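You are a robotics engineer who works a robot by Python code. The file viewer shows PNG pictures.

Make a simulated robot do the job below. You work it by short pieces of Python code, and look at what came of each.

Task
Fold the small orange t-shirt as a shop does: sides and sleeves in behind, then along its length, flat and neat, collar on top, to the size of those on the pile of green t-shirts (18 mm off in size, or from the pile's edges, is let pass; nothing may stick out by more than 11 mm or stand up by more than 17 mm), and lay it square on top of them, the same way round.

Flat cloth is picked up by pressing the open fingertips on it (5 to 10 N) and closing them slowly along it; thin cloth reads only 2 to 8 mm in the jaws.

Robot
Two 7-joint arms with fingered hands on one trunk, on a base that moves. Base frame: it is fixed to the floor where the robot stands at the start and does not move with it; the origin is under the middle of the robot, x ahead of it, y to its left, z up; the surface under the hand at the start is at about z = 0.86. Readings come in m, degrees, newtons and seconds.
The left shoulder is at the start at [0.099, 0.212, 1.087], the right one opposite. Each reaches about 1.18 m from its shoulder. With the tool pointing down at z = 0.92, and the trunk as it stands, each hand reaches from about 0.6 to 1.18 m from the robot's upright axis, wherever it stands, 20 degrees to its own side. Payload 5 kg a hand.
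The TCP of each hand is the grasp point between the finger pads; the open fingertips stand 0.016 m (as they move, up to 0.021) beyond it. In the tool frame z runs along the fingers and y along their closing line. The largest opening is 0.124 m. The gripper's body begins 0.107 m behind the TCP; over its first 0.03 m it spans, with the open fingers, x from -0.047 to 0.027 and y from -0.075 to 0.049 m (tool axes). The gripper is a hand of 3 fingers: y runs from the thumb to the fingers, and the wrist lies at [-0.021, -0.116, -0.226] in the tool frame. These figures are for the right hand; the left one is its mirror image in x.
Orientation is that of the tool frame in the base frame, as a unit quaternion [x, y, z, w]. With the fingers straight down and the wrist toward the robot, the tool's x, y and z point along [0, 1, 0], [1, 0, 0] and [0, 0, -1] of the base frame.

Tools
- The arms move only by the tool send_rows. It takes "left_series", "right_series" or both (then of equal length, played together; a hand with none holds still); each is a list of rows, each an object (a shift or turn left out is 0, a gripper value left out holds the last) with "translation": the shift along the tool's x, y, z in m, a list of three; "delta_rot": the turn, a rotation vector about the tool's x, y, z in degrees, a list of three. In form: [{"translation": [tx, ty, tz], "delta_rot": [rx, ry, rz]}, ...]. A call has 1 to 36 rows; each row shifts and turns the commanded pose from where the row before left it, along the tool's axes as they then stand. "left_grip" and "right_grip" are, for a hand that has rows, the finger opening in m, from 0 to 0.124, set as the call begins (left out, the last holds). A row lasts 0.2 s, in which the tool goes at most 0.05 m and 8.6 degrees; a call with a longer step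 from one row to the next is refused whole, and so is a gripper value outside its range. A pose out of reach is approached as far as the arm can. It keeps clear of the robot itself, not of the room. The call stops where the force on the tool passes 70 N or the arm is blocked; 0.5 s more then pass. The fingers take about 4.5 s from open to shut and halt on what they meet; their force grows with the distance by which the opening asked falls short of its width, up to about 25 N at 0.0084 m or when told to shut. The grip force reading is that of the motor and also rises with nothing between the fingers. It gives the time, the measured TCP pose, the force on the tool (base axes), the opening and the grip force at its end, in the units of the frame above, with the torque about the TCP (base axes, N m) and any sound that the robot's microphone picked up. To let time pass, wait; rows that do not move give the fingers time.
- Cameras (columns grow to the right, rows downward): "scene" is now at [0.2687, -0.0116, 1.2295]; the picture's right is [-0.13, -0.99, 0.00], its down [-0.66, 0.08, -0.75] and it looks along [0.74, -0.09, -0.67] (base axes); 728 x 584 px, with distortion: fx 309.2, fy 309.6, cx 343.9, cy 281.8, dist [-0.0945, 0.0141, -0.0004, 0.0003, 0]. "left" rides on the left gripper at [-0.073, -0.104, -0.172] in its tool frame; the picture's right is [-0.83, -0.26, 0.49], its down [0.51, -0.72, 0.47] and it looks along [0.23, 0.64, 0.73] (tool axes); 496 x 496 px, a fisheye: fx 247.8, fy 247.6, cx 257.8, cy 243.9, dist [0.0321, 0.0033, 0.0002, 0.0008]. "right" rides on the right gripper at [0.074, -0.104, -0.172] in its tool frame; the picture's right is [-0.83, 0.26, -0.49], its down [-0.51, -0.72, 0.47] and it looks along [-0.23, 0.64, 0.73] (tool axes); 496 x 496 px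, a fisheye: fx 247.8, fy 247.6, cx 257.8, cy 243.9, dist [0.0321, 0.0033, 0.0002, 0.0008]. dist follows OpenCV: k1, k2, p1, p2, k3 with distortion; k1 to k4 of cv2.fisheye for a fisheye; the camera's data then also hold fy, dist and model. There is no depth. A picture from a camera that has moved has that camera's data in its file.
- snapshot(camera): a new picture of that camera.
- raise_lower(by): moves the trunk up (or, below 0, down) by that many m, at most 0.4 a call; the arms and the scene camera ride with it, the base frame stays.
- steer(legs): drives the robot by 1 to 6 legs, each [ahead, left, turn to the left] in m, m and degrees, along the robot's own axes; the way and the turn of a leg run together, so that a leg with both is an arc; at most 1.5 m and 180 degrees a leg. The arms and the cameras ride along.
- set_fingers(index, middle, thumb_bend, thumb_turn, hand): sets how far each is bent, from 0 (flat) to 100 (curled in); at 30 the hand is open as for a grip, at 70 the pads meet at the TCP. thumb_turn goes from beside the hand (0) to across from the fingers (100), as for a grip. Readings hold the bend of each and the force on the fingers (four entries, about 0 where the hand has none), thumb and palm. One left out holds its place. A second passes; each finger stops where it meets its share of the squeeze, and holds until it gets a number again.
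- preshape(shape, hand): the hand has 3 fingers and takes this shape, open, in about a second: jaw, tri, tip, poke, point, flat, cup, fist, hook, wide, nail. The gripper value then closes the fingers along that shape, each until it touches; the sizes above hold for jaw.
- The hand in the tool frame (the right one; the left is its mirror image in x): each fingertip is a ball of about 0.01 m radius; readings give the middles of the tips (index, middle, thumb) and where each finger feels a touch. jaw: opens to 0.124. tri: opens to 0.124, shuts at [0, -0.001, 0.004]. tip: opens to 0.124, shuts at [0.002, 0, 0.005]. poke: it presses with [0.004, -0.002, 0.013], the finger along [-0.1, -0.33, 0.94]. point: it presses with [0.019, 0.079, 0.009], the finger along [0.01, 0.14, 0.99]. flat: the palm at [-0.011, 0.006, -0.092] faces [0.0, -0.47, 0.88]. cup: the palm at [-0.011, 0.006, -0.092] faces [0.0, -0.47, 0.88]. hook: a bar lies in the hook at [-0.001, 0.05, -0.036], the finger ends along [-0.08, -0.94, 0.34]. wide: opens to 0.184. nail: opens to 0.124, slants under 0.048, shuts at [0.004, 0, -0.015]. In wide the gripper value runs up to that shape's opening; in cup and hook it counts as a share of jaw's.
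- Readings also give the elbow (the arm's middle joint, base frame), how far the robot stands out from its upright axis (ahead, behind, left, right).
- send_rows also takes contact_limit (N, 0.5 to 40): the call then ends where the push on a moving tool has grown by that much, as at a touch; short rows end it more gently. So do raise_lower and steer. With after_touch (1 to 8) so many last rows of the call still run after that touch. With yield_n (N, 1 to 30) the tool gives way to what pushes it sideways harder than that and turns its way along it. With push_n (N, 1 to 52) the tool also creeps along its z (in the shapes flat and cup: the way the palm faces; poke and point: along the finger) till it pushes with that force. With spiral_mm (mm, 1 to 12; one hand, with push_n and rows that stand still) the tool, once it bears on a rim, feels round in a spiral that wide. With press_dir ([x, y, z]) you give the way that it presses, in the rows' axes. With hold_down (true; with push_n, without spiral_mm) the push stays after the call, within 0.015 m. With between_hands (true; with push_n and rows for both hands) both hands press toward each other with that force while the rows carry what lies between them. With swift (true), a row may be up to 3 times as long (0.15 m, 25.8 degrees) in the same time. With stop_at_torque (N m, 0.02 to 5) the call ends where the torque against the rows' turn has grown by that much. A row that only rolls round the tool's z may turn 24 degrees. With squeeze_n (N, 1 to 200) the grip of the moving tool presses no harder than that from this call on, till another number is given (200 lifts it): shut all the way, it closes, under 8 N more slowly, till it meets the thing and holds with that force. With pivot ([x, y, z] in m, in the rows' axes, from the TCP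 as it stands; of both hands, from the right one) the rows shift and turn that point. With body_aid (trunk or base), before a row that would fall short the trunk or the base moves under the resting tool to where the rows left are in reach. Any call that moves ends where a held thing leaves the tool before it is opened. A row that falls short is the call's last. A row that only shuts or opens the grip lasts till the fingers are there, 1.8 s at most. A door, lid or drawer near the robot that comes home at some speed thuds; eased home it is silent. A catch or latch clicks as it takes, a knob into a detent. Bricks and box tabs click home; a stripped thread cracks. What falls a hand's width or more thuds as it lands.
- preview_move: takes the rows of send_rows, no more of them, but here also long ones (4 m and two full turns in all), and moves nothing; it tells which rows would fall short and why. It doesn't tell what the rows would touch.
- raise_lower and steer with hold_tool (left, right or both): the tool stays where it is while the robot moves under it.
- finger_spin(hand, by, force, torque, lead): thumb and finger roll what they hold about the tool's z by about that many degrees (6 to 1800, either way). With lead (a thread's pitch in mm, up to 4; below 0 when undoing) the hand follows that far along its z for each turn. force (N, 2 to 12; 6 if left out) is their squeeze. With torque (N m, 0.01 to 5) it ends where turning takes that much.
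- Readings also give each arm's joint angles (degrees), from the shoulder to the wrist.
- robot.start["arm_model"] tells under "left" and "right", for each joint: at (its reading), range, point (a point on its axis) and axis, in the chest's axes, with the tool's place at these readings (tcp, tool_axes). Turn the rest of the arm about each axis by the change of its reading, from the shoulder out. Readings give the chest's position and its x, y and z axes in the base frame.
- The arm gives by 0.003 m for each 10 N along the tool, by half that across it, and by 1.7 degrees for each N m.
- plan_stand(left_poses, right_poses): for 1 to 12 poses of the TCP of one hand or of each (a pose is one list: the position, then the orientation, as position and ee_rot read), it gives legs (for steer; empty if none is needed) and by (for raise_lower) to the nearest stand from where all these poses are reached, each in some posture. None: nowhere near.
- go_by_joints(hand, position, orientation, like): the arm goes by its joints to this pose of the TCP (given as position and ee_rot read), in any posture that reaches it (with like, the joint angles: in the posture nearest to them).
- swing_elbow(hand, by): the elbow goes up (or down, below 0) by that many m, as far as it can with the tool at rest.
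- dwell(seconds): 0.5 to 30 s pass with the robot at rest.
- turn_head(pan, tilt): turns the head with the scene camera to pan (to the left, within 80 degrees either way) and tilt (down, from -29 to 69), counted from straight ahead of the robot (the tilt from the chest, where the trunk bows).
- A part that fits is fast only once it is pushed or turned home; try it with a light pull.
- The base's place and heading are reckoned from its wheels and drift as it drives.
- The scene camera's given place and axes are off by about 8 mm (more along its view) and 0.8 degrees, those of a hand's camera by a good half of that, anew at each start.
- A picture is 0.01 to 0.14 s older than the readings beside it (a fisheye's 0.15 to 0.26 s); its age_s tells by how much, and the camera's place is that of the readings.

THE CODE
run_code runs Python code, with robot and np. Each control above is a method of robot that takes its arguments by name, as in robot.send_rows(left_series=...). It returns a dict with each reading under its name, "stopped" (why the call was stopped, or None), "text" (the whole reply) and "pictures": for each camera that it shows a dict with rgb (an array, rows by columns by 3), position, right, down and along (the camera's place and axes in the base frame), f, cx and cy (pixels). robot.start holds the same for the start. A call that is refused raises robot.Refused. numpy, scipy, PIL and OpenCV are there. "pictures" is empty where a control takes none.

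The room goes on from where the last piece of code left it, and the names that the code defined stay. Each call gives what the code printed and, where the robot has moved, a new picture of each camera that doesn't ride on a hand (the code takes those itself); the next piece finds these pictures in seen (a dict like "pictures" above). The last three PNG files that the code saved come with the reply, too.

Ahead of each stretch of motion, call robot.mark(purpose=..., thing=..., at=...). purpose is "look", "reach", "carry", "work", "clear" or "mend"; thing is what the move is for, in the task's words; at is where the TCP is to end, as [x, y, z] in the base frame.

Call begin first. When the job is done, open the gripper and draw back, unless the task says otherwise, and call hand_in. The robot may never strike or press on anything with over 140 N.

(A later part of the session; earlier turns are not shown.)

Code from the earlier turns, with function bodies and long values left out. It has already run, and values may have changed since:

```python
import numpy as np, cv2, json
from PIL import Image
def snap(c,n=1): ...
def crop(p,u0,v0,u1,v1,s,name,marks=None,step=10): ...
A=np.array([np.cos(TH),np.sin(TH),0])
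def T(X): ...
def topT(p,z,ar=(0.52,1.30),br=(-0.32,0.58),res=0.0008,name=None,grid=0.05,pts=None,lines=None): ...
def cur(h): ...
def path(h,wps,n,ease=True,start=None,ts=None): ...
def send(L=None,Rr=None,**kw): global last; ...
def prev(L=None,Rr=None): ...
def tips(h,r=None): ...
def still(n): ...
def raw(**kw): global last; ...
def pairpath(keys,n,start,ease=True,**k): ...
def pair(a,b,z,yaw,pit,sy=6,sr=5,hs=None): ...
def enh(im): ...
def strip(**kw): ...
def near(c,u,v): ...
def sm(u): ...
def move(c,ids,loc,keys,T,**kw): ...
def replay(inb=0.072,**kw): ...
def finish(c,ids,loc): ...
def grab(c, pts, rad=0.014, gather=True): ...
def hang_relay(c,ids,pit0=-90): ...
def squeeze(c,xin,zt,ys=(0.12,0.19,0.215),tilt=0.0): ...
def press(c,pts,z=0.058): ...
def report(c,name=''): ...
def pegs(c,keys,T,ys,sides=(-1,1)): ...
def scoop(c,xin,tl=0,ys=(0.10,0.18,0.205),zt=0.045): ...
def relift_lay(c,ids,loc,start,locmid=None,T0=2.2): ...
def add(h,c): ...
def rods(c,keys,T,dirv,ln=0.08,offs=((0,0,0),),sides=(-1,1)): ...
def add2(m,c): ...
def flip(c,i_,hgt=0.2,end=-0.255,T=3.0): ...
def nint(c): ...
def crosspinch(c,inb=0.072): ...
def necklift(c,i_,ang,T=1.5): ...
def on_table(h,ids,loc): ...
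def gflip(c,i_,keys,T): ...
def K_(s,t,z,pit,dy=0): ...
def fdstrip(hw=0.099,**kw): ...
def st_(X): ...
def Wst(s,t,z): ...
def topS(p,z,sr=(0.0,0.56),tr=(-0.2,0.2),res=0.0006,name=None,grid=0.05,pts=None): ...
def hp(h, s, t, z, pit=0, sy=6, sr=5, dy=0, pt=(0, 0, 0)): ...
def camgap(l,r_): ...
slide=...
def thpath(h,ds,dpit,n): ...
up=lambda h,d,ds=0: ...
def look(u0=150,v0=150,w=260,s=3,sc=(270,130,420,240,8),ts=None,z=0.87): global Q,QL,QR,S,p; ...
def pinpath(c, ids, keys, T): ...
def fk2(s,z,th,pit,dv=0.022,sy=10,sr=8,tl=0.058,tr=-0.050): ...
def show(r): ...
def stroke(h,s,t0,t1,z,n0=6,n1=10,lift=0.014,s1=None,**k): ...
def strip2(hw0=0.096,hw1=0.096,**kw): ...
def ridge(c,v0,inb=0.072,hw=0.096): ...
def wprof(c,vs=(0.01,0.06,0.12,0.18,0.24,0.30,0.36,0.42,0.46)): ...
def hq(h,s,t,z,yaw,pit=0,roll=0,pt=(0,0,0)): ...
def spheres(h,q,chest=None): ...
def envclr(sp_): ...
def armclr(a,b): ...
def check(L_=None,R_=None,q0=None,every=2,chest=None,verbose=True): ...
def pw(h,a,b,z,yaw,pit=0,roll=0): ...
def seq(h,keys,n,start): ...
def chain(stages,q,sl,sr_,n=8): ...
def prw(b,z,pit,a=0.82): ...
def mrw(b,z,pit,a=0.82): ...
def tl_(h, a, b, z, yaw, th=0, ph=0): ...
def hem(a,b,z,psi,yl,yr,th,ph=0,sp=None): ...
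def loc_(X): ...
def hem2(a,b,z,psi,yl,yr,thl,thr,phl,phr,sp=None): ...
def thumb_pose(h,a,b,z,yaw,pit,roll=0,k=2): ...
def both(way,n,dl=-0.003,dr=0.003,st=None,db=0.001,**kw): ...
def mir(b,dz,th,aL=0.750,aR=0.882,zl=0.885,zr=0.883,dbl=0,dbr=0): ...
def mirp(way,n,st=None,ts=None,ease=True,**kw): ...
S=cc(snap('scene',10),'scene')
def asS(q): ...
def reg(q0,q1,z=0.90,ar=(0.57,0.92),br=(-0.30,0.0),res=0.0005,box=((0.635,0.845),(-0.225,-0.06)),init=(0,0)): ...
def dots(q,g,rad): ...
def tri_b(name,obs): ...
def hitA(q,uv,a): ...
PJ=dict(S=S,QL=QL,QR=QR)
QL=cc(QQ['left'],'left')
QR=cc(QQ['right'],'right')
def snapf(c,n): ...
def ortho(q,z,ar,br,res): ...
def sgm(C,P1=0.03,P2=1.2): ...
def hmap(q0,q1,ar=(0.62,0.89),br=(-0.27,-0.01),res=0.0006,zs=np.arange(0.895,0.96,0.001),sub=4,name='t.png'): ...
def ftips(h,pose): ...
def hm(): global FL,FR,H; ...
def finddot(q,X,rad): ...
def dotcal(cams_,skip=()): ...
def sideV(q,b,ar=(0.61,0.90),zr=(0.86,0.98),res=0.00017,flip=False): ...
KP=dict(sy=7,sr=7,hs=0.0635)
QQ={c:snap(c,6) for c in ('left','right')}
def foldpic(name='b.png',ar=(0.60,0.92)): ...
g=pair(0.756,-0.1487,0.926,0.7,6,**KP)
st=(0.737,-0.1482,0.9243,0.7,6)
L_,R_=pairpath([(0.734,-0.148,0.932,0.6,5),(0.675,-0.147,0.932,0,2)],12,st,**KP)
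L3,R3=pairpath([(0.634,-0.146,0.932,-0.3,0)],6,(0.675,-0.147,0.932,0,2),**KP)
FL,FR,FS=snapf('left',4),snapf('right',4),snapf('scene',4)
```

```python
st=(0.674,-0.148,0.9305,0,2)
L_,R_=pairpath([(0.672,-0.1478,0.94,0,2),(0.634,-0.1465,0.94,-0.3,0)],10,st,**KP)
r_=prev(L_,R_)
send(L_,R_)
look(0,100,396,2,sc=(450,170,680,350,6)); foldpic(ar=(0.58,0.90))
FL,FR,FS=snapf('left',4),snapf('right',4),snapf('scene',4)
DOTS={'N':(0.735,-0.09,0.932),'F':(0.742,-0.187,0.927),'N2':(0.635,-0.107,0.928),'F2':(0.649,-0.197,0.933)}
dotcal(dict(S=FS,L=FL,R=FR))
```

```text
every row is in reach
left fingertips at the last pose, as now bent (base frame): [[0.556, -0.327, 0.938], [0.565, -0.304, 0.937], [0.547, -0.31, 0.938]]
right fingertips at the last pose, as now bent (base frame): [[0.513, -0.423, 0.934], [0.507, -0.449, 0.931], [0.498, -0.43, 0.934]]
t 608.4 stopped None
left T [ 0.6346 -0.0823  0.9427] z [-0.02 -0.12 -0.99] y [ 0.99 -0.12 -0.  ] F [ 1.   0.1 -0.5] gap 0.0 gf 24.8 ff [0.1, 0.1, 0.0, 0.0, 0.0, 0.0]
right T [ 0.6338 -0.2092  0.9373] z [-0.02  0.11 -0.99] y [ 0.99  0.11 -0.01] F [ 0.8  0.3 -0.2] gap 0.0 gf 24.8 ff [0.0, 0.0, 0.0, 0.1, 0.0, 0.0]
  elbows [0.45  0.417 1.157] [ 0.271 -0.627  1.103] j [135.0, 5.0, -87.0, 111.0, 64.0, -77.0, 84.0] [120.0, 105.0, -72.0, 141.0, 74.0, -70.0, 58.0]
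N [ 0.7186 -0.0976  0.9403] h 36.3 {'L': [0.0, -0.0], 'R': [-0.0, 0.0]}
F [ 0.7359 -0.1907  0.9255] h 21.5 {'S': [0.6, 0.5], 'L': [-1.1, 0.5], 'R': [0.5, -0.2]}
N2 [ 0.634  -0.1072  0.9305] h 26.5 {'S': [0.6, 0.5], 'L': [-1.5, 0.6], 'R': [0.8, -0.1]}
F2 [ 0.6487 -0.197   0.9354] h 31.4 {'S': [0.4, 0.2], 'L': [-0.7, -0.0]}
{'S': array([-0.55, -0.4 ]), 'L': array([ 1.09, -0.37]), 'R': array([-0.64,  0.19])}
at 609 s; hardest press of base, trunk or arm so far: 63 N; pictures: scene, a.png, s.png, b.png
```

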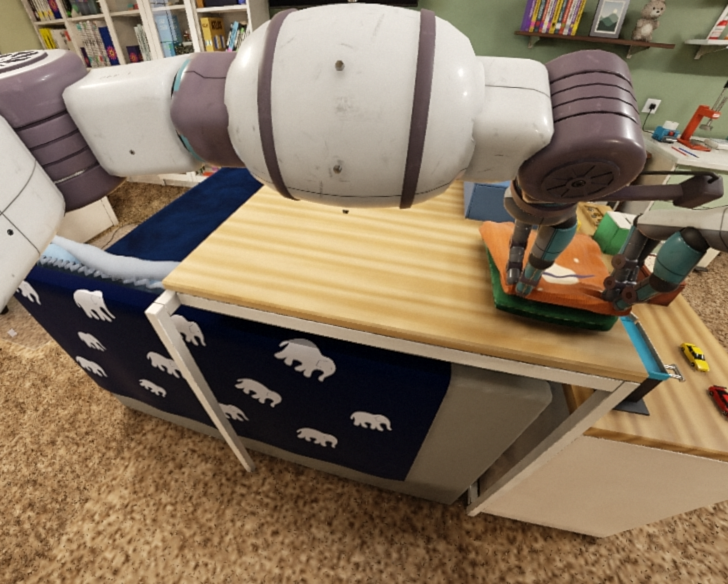

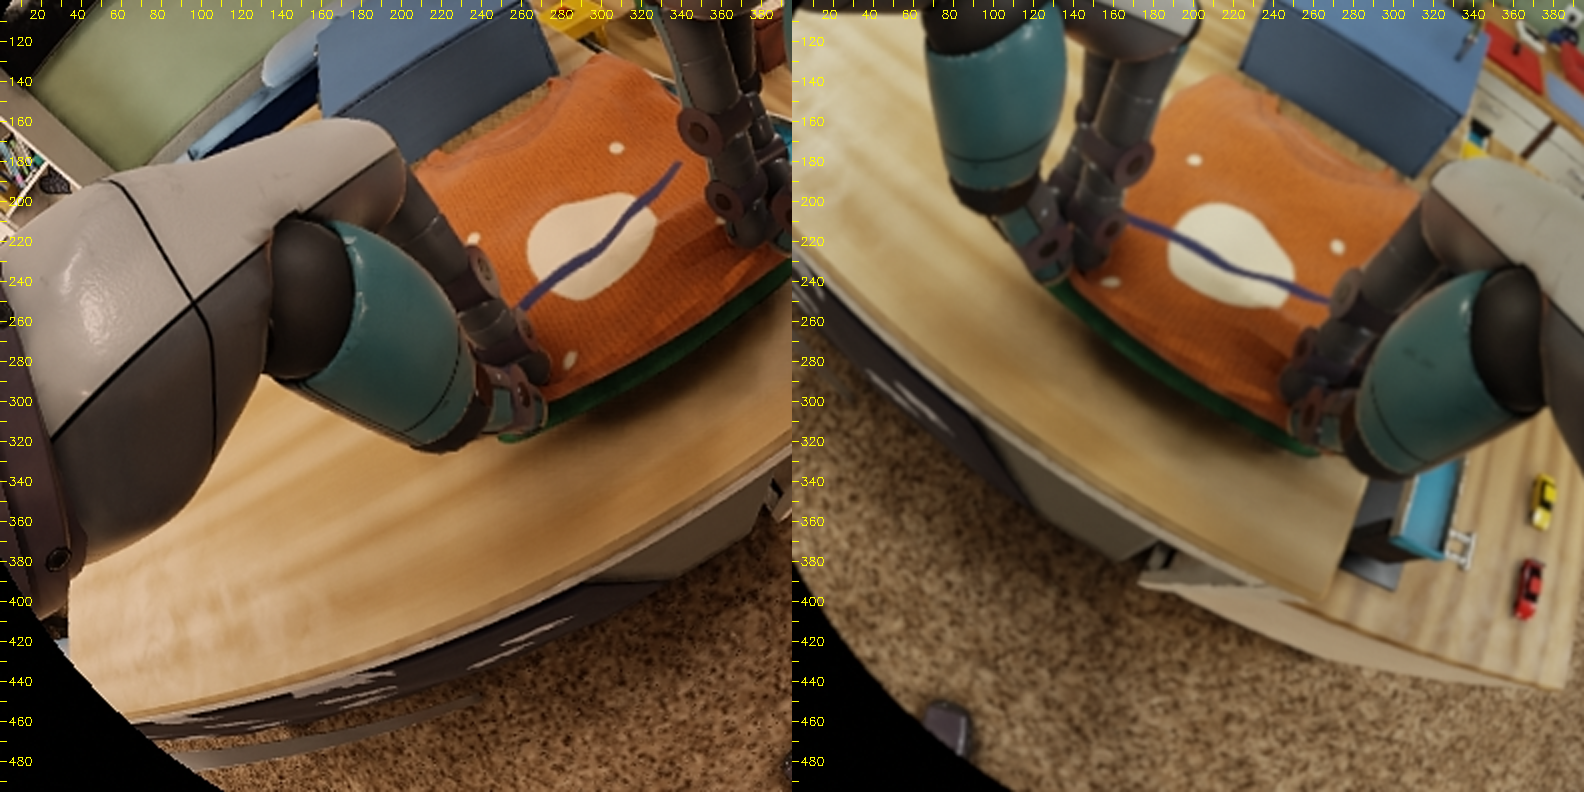

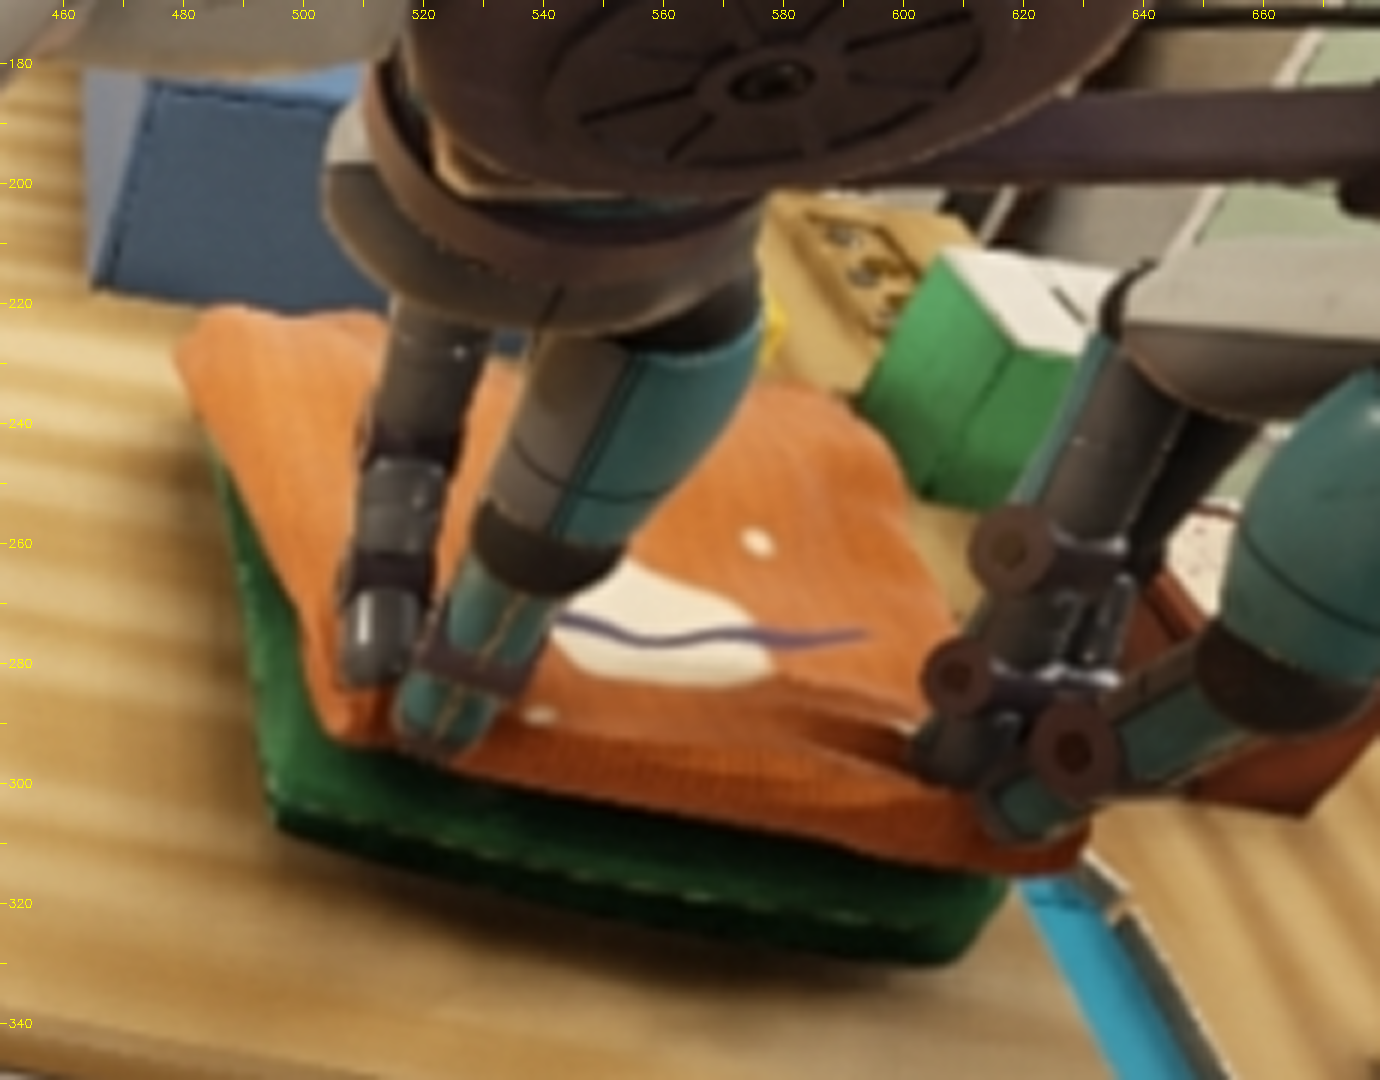

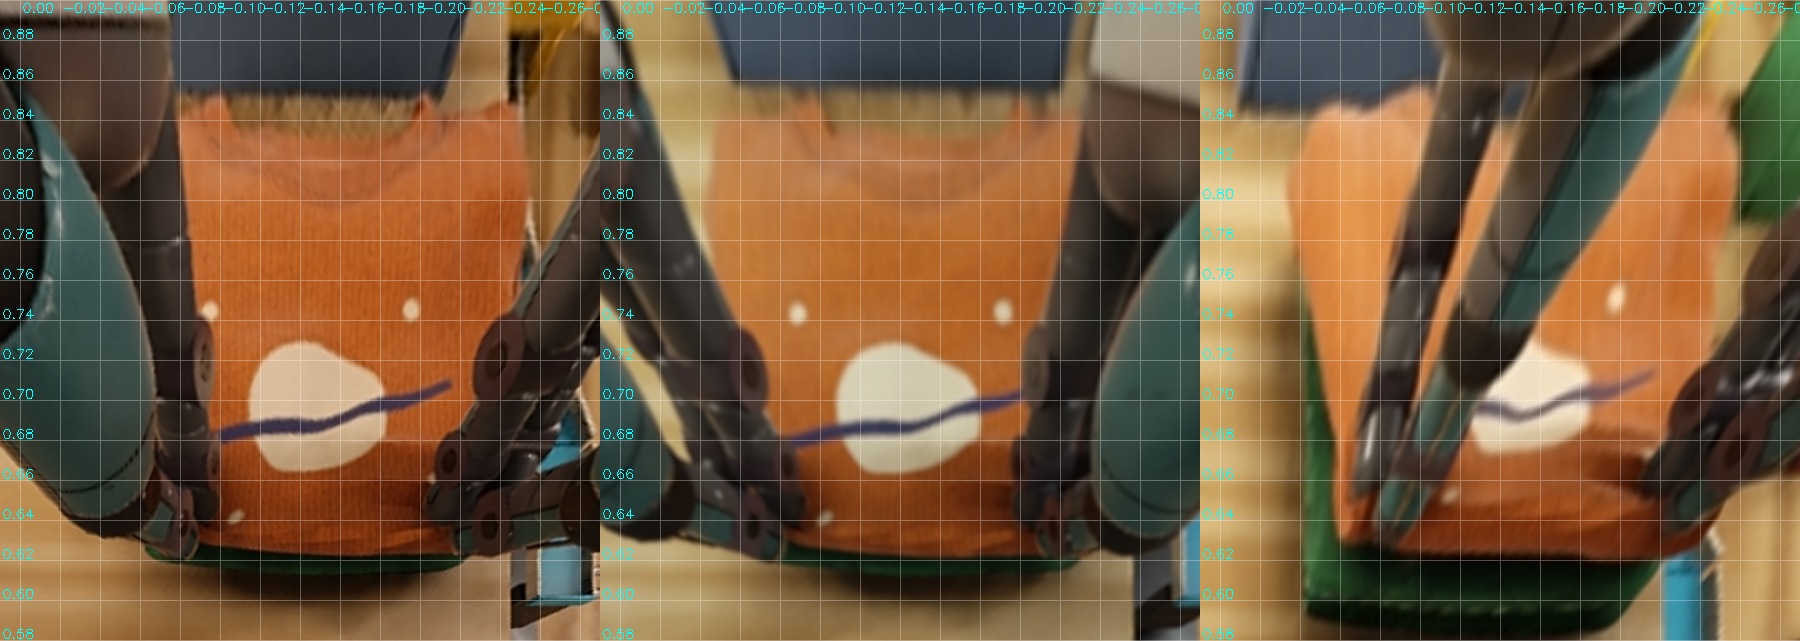

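```python
raw(left_series=still(5),right_series=still(5),left_grip=0.03,right_grip=0.03)
K4=dict(sy=7,sr=7,hs=0.068)
st=(0.634,-0.146,0.94,-0.3,0)
w0=pair(0.64,-0.146,0.975,0,0,**K4); w1=pair(0.80,-0.14,0.985,1.5,0,**K4)
robot.mark(purpose='clear',thing='orange t-shirt',at=[float(v) for v in w1[0][0]])
L_=path('left',[w0[0],w1[0]],14); R_=path('right',[w0[1],w1[1]],14)
check(L_,R_)
send(L_,R_,left_grip=0.086,right_grip=0.086)
look(0,60,436,2,sc=(450,180,680,360,6))
FL,FR,FS=snapf('left',10),snapf('right',10),snapf('scene',10)
DOTS={'N':(0.733,-0.095,0.93),'F':(0.737,-0.19,0.926),'N2':(0.636,-0.108,0.926),'F2':(0.651,-0.198,0.927)}
dotcal(dict(S=FS,L=FL,R=FR)); H=hmap(FL,FR,ar=(0.605,0.885))
```

```text
t 610.3 stopped None
left T [ 0.6346 -0.0824  0.9429] z [-0.02 -0.12 -0.99] y [ 0.99 -0.12 -0.  ] F [ 0.6  0.3 -0.4] gap 0.0304 gf 0.0 ff [0.0, 0.0, 0.0, 0.0, 0.0, 0.0]
right T [ 0.6332 -0.2094  0.9374] z [-0.02  0.11 -0.99] y [ 0.99  0.11 -0.01] F [-0.1  0.4 -0.1] gap 0.0298 gf 0.1 ff [0.0, 0.0, 0.0, 0.0, 0.1, 0.1]
  elbows [0.45  0.417 1.157] [ 0.27  -0.627  1.103] j [135.0, 5.0, -87.0, 111.0, 64.0, -77.0, 84.0] [120.0, 105.0, -72.0, 141.0, 74.0, -70.0, 58.0]
check {'arm': (0.007, 'cam-cam', 0), 'left': (0.1, 'thumb-pile', 0), 'right': (0.095, 'thumb-pile', 0)} ikerr 0.0 q [136.0, -1.0, -85.0, 84.0, 69.0, -71.0, 65.0] [121.0, 88.0, -69.0, 116.0, 76.0, -72.0, 45.0]
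t 614.0 stopped None
left T [ 0.7981 -0.0725  0.9882] z [-0.02 -0.12 -0.99] y [ 0.99 -0.1  -0.01] F [ 0.2  0.6 -0.2] gap 0.0854 gf 0.1 ff [0.0, 0.1, 0.0, 0.0, 0.0, 0.1]
right T [ 0.8024 -0.2087  0.9828] z [-0.01  0.12 -0.99] y [0.99 0.14 0.01] F [-0.1  0.4  0.1] gap 0.0867 gf 0.0 ff [0.0, 0.0, 0.1, 0.0, 0.0, 0.0]
  elbows [0.466 0.366 1.164] [ 0.396 -0.583  1.092] j [136.0, -2.0, -85.0, 84.0, 70.0, -72.0, 64.0] [121.0, 88.0, -69.0, 116.0, 76.0, -72.0, 46.0]
N [ 0.7283 -0.0946  0.9323] h 28.3 {'S': [0.5, 0.0], 'L': [-1.6, 0.9], 'R': [0.9, 0.4]}
F [ 0.7366 -0.1905  0.9264] h 22.4 {'S': [0.4, -0.1], 'L': [-1.1, 1.1], 'R': [0.8, 0.3]}
N2 [ 0.6347 -0.108   0.9275] h 23.5 {'S': [0.6, 0.0], 'L': [-1.6, 1.0], 'R': [1.0, 0.4]}
F2 [ 0.6526 -0.1973  0.9293] h 25.3 {'S': [0.4, -0.2], 'L': [-1.1, 1.1], 'R': [0.9, 0.3]}
{'S': array([-0.46,  0.06]), 'L': array([ 1.35, -1.03]), 'R': array([-0.9 , -0.36])}
at 614 s; hardest press of base, trunk or arm so far: 63 N; pictures: scene, a.png, s.png, t.png
```

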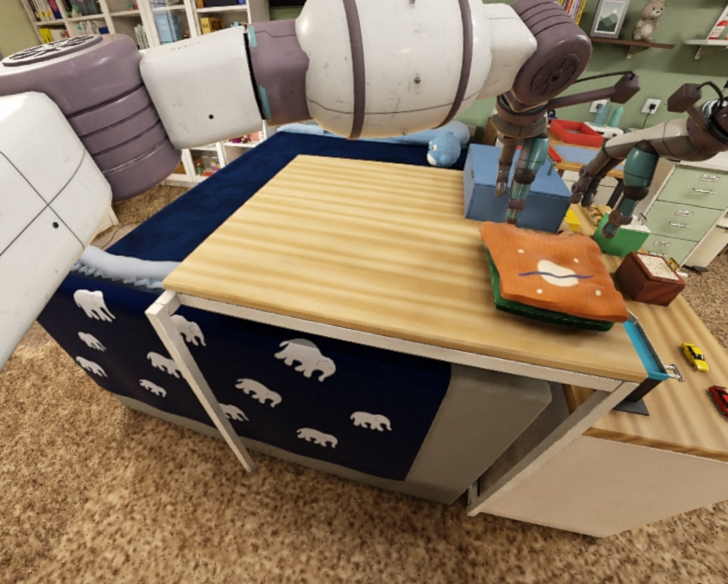

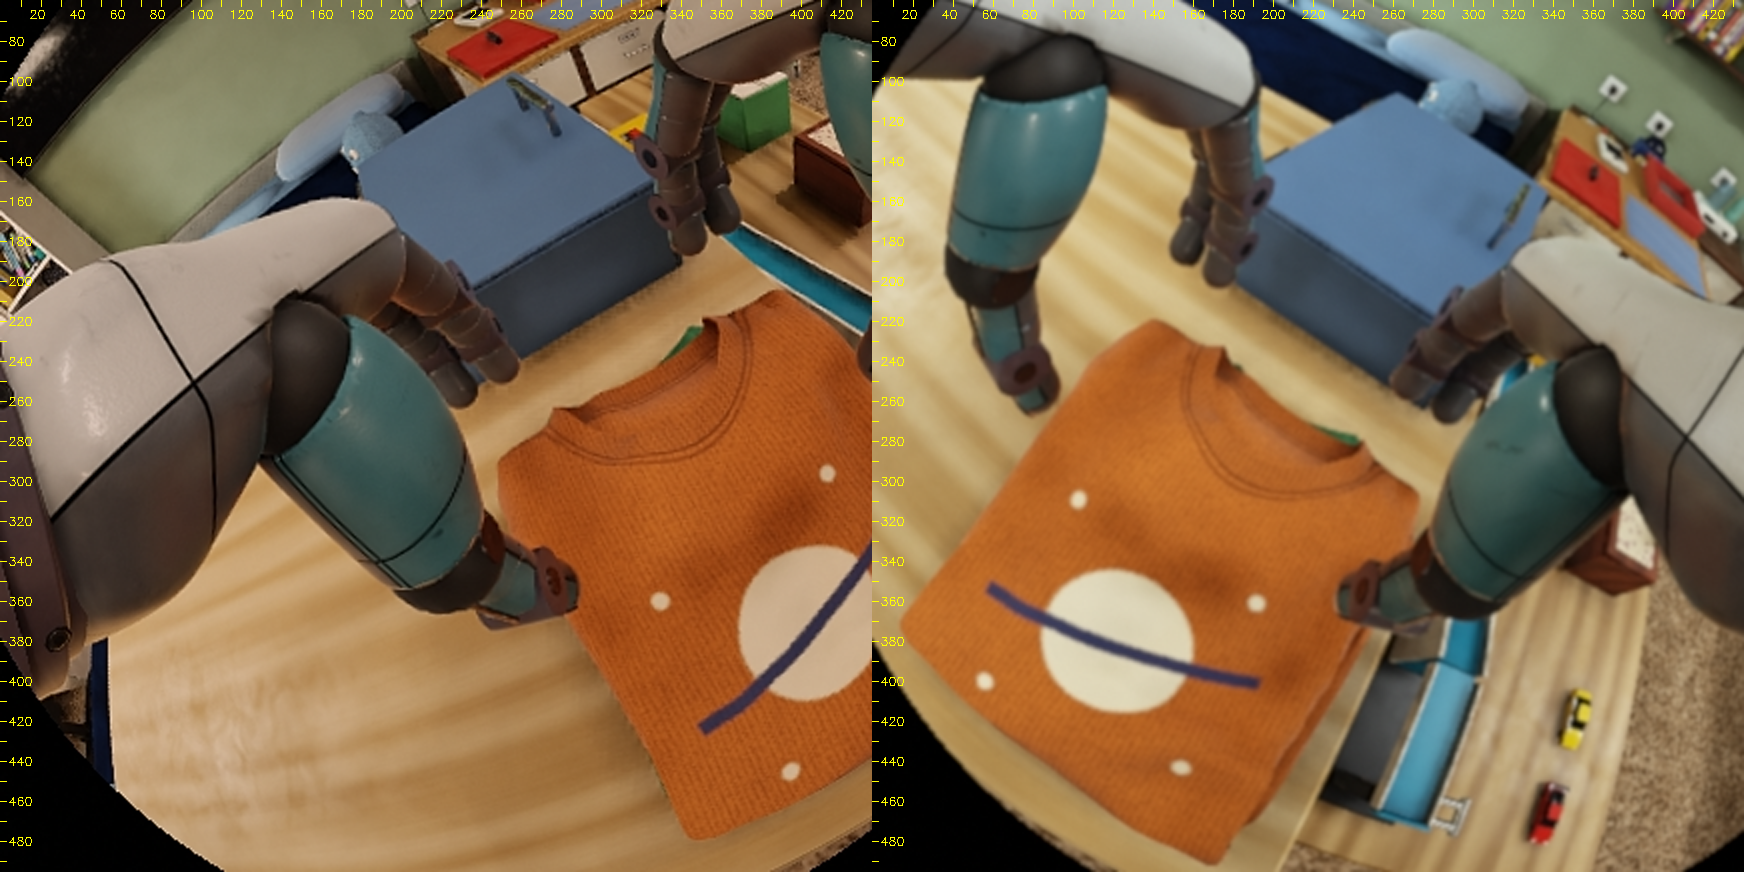

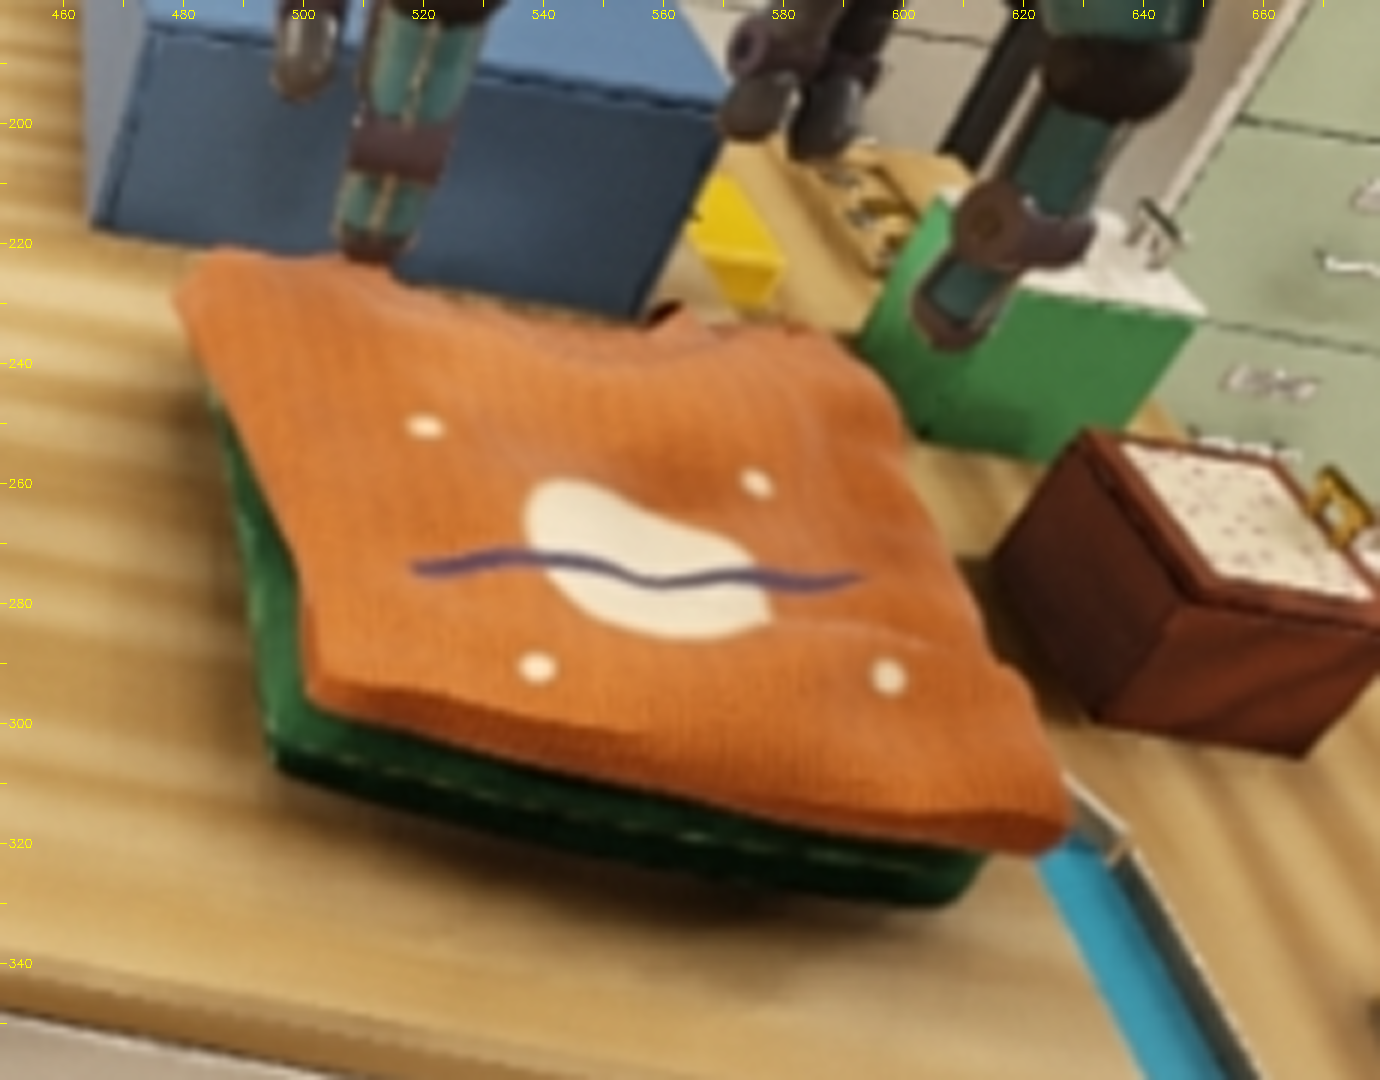

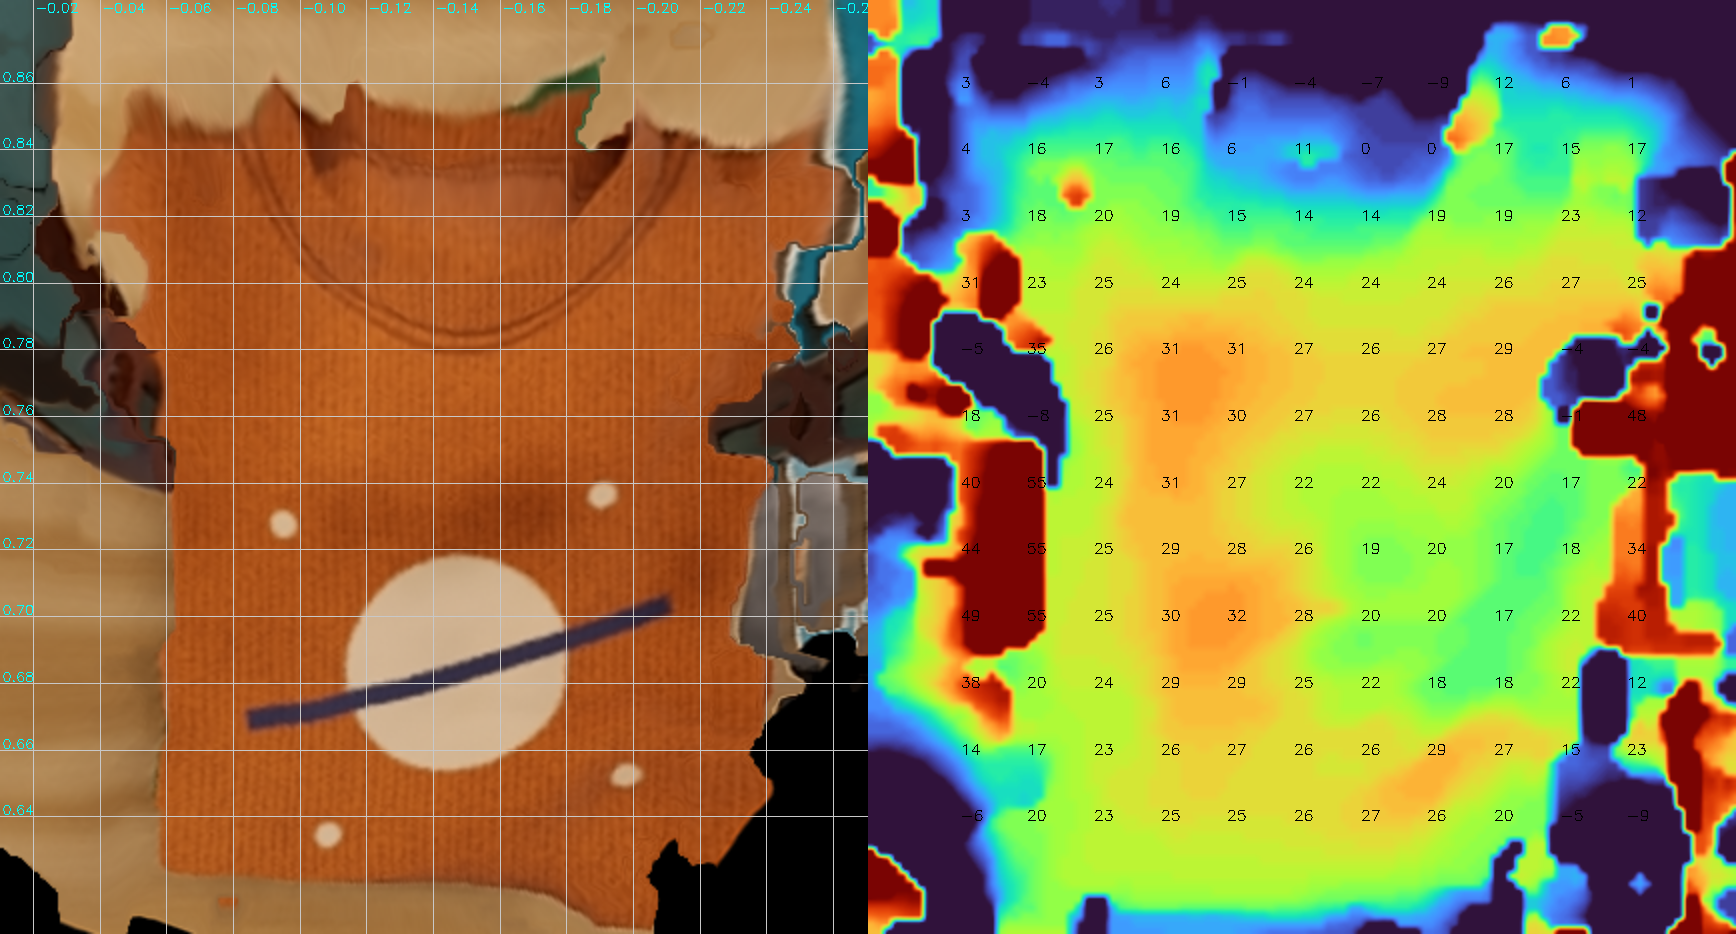

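```python
PM=dict(S=FS,QL=FL,QR=FR)
def u8(q):
    q=dict(q); q['rgb']=np.clip(q['rgb'],0,255).round().astype(np.uint8); return q
# green outline measured with the hand cameras before the shift
GO=np.array([(0.874,-0.087),(0.853,-0.042),(0.76,-0.044),(0.64,-0.052),(0.631,-0.145),(0.642,-0.244),(0.76,-0.240),(0.857,-0.234),(0.877,-0.191),(0.863,-0.139),(0.874,-0.087)])
def ovl(z,shift=(-0.0075,0),name='b.png',qs=None):
    ims=[]
    for q in qs or (FL,FR):
        ar,br,res=(0.59,0.90),(-0.28,-0.01),0.00033
        im=np.ascontiguousarray(np.clip(ortho(q,z,ar,br,res),0,255).astype(np.uint8)); ov=im.copy()
        for a in np.arange(0.60,0.90,0.02):
            r=int((ar[1]-a)/res); cv2.line(ov,(0,r),(im.shape[1],r),(255,255,255),1)
            for m in (im,ov): cv2.putText(m,f'{a:.2f}',(2,r-2),0,0.45,(0,255,255),1)
        for b in np.arange(-0.26,-0.01,0.02):
            c=int((br[1]-b)/res); cv2.line(ov,(c,0),(c,im.shape[0]),(255,255,255),1)
            for m in (im,ov): cv2.putText(m,f'{b:.2f}',(c+2,12),0,0.45,(0,255,255),1)
        im=cv2.addWeighted(im,0.75,ov,0.25,0)
        cv2.polylines(im,[np.array([[(br[1]-b)/res,(ar[1]-a)/res] for a,b in GO+shift]).round().astype(np.int32)],False,(0,255,0),1)
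        ims.append(im)
    Image.fromarray(np.hstack(ims)).save(name)
ovl(0.918)
Image.fromarray(np.hstack([crop(u8(FL),230,190,496,496,3,None),crop(u8(FR),0,190,296,496,3,None)])).save('a.png')
print(reg(PJ['S'],u8(FS),z=0.88,box=((0.60,0.635),(-0.2,-0.035)),init=(-0.007,0)))
```

```text
(0.983, array([-0.007,  0.008]), np.float32(-5.34))
at 614 s; hardest press of base, trunk or arm so far: 63 N; pictures: b.png, a.png
```

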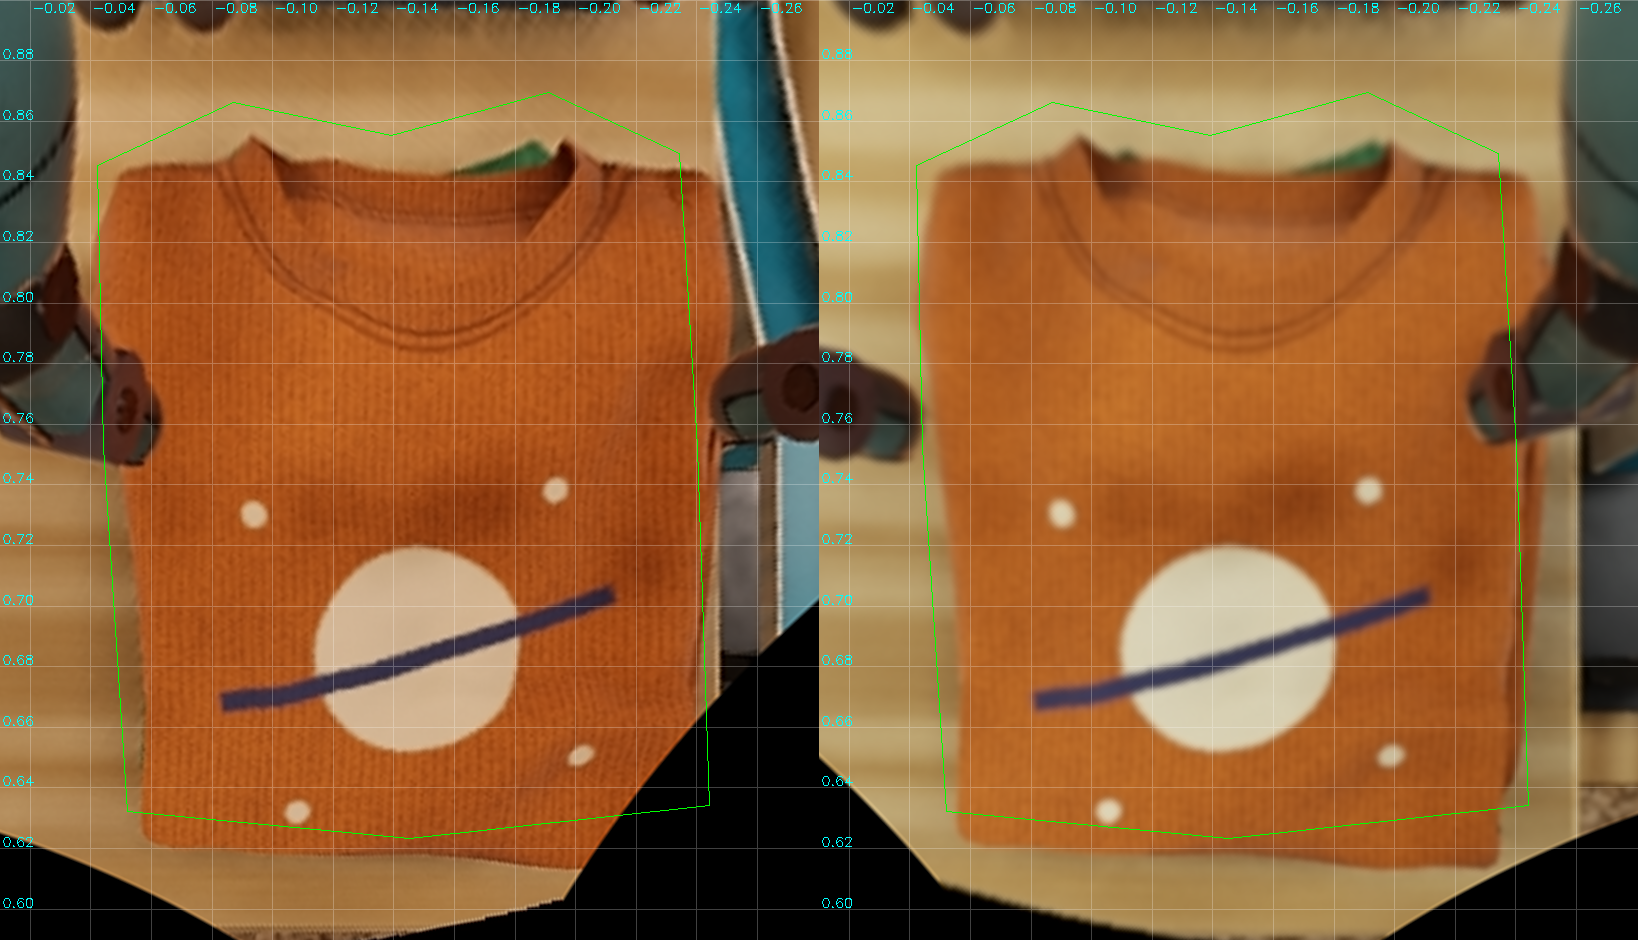

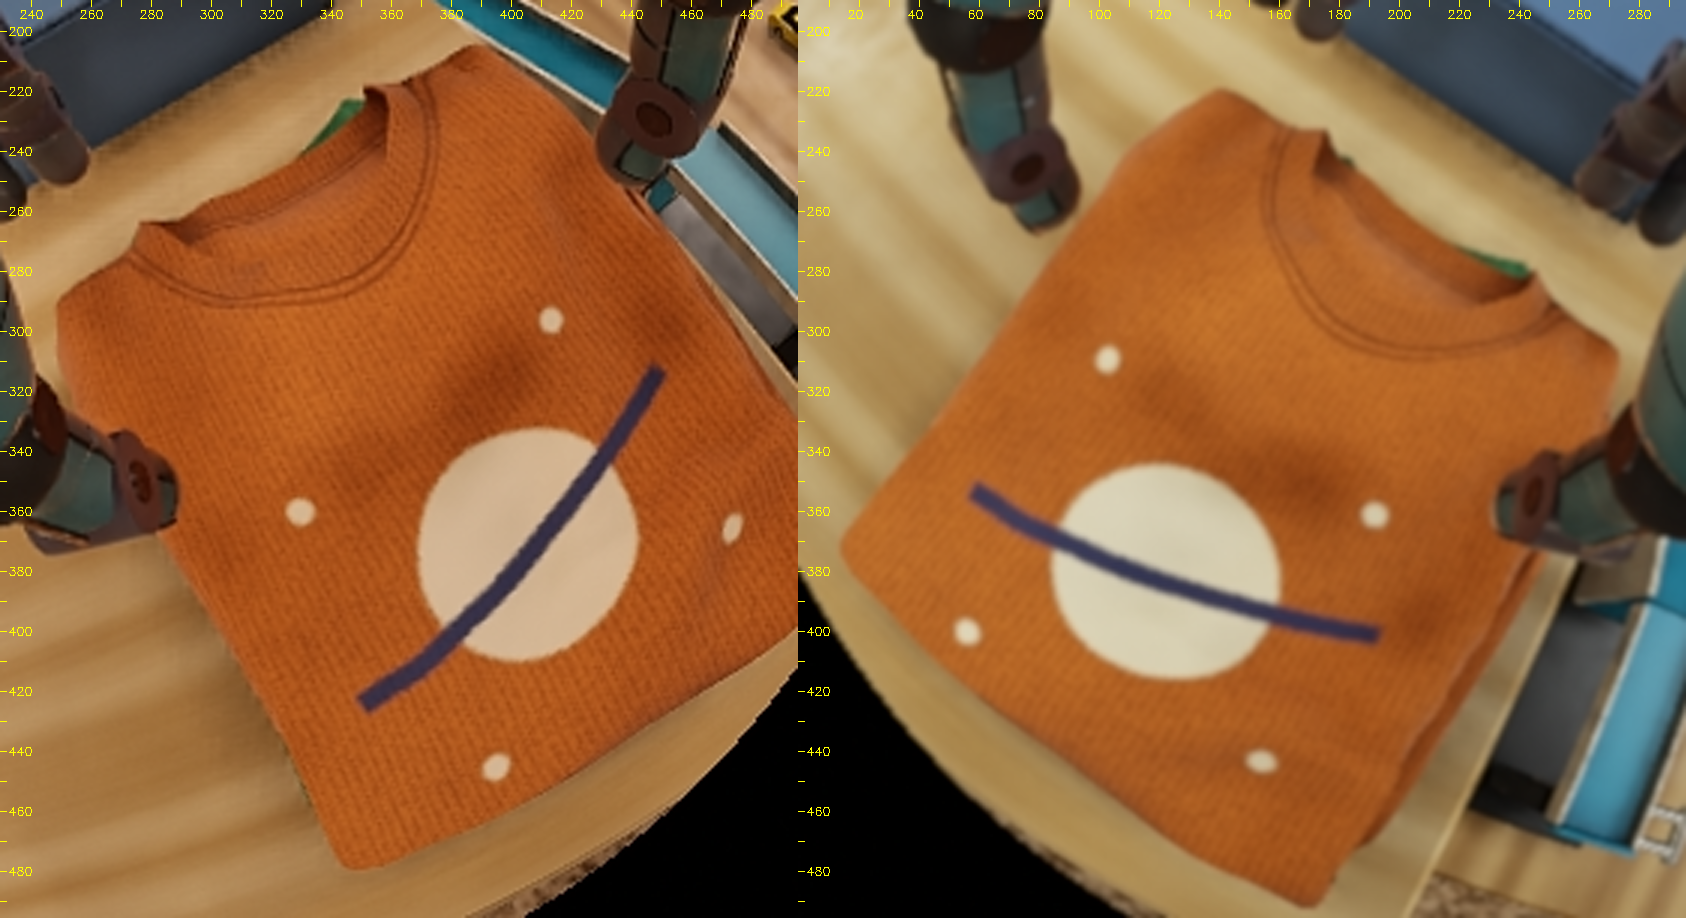

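```python
FL,FR,FS=snapf('left',10),snapf('right',10),snapf('scene',10)
dotcal(dict(S=FS,L=FL,R=FR))
Hf=hmap(FL,FR,ar=(0.605,0.885)); ovl(0.918)
p=snap('scene',3); crop(p,450,180,680,360,6,'s.png')
print(T(cur('left')[0]),T(cur('right')[0]))
```

```text
N [ 0.7283 -0.0946  0.9323] h 28.3 {'S': [0.5, 0.0], 'L': [-1.6, 0.9], 'R': [0.9, 0.4]}
F [ 0.7366 -0.1905  0.9264] h 22.4 {'S': [0.4, -0.1], 'L': [-1.1, 1.0], 'R': [0.8, 0.3]}
N2 [ 0.6347 -0.108   0.9275] h 23.5 {'S': [0.6, 0.0], 'L': [-1.6, 1.0], 'R': [1.0, 0.4]}
F2 [ 0.6526 -0.1973  0.9293] h 25.3 {'S': [0.4, -0.2], 'L': [-1.1, 1.1], 'R': [0.9, 0.3]}
{'S': array([-0.46,  0.06]), 'L': array([ 1.36, -1.03]), 'R': array([-0.89, -0.36])}
[ 0.79806682 -0.07253476  0.9882    ] [ 0.80243082 -0.20867809  0.9828    ]
at 614 s; hardest press of base, trunk or arm so far: 63 N; pictures: t.png, b.png, s.png
```

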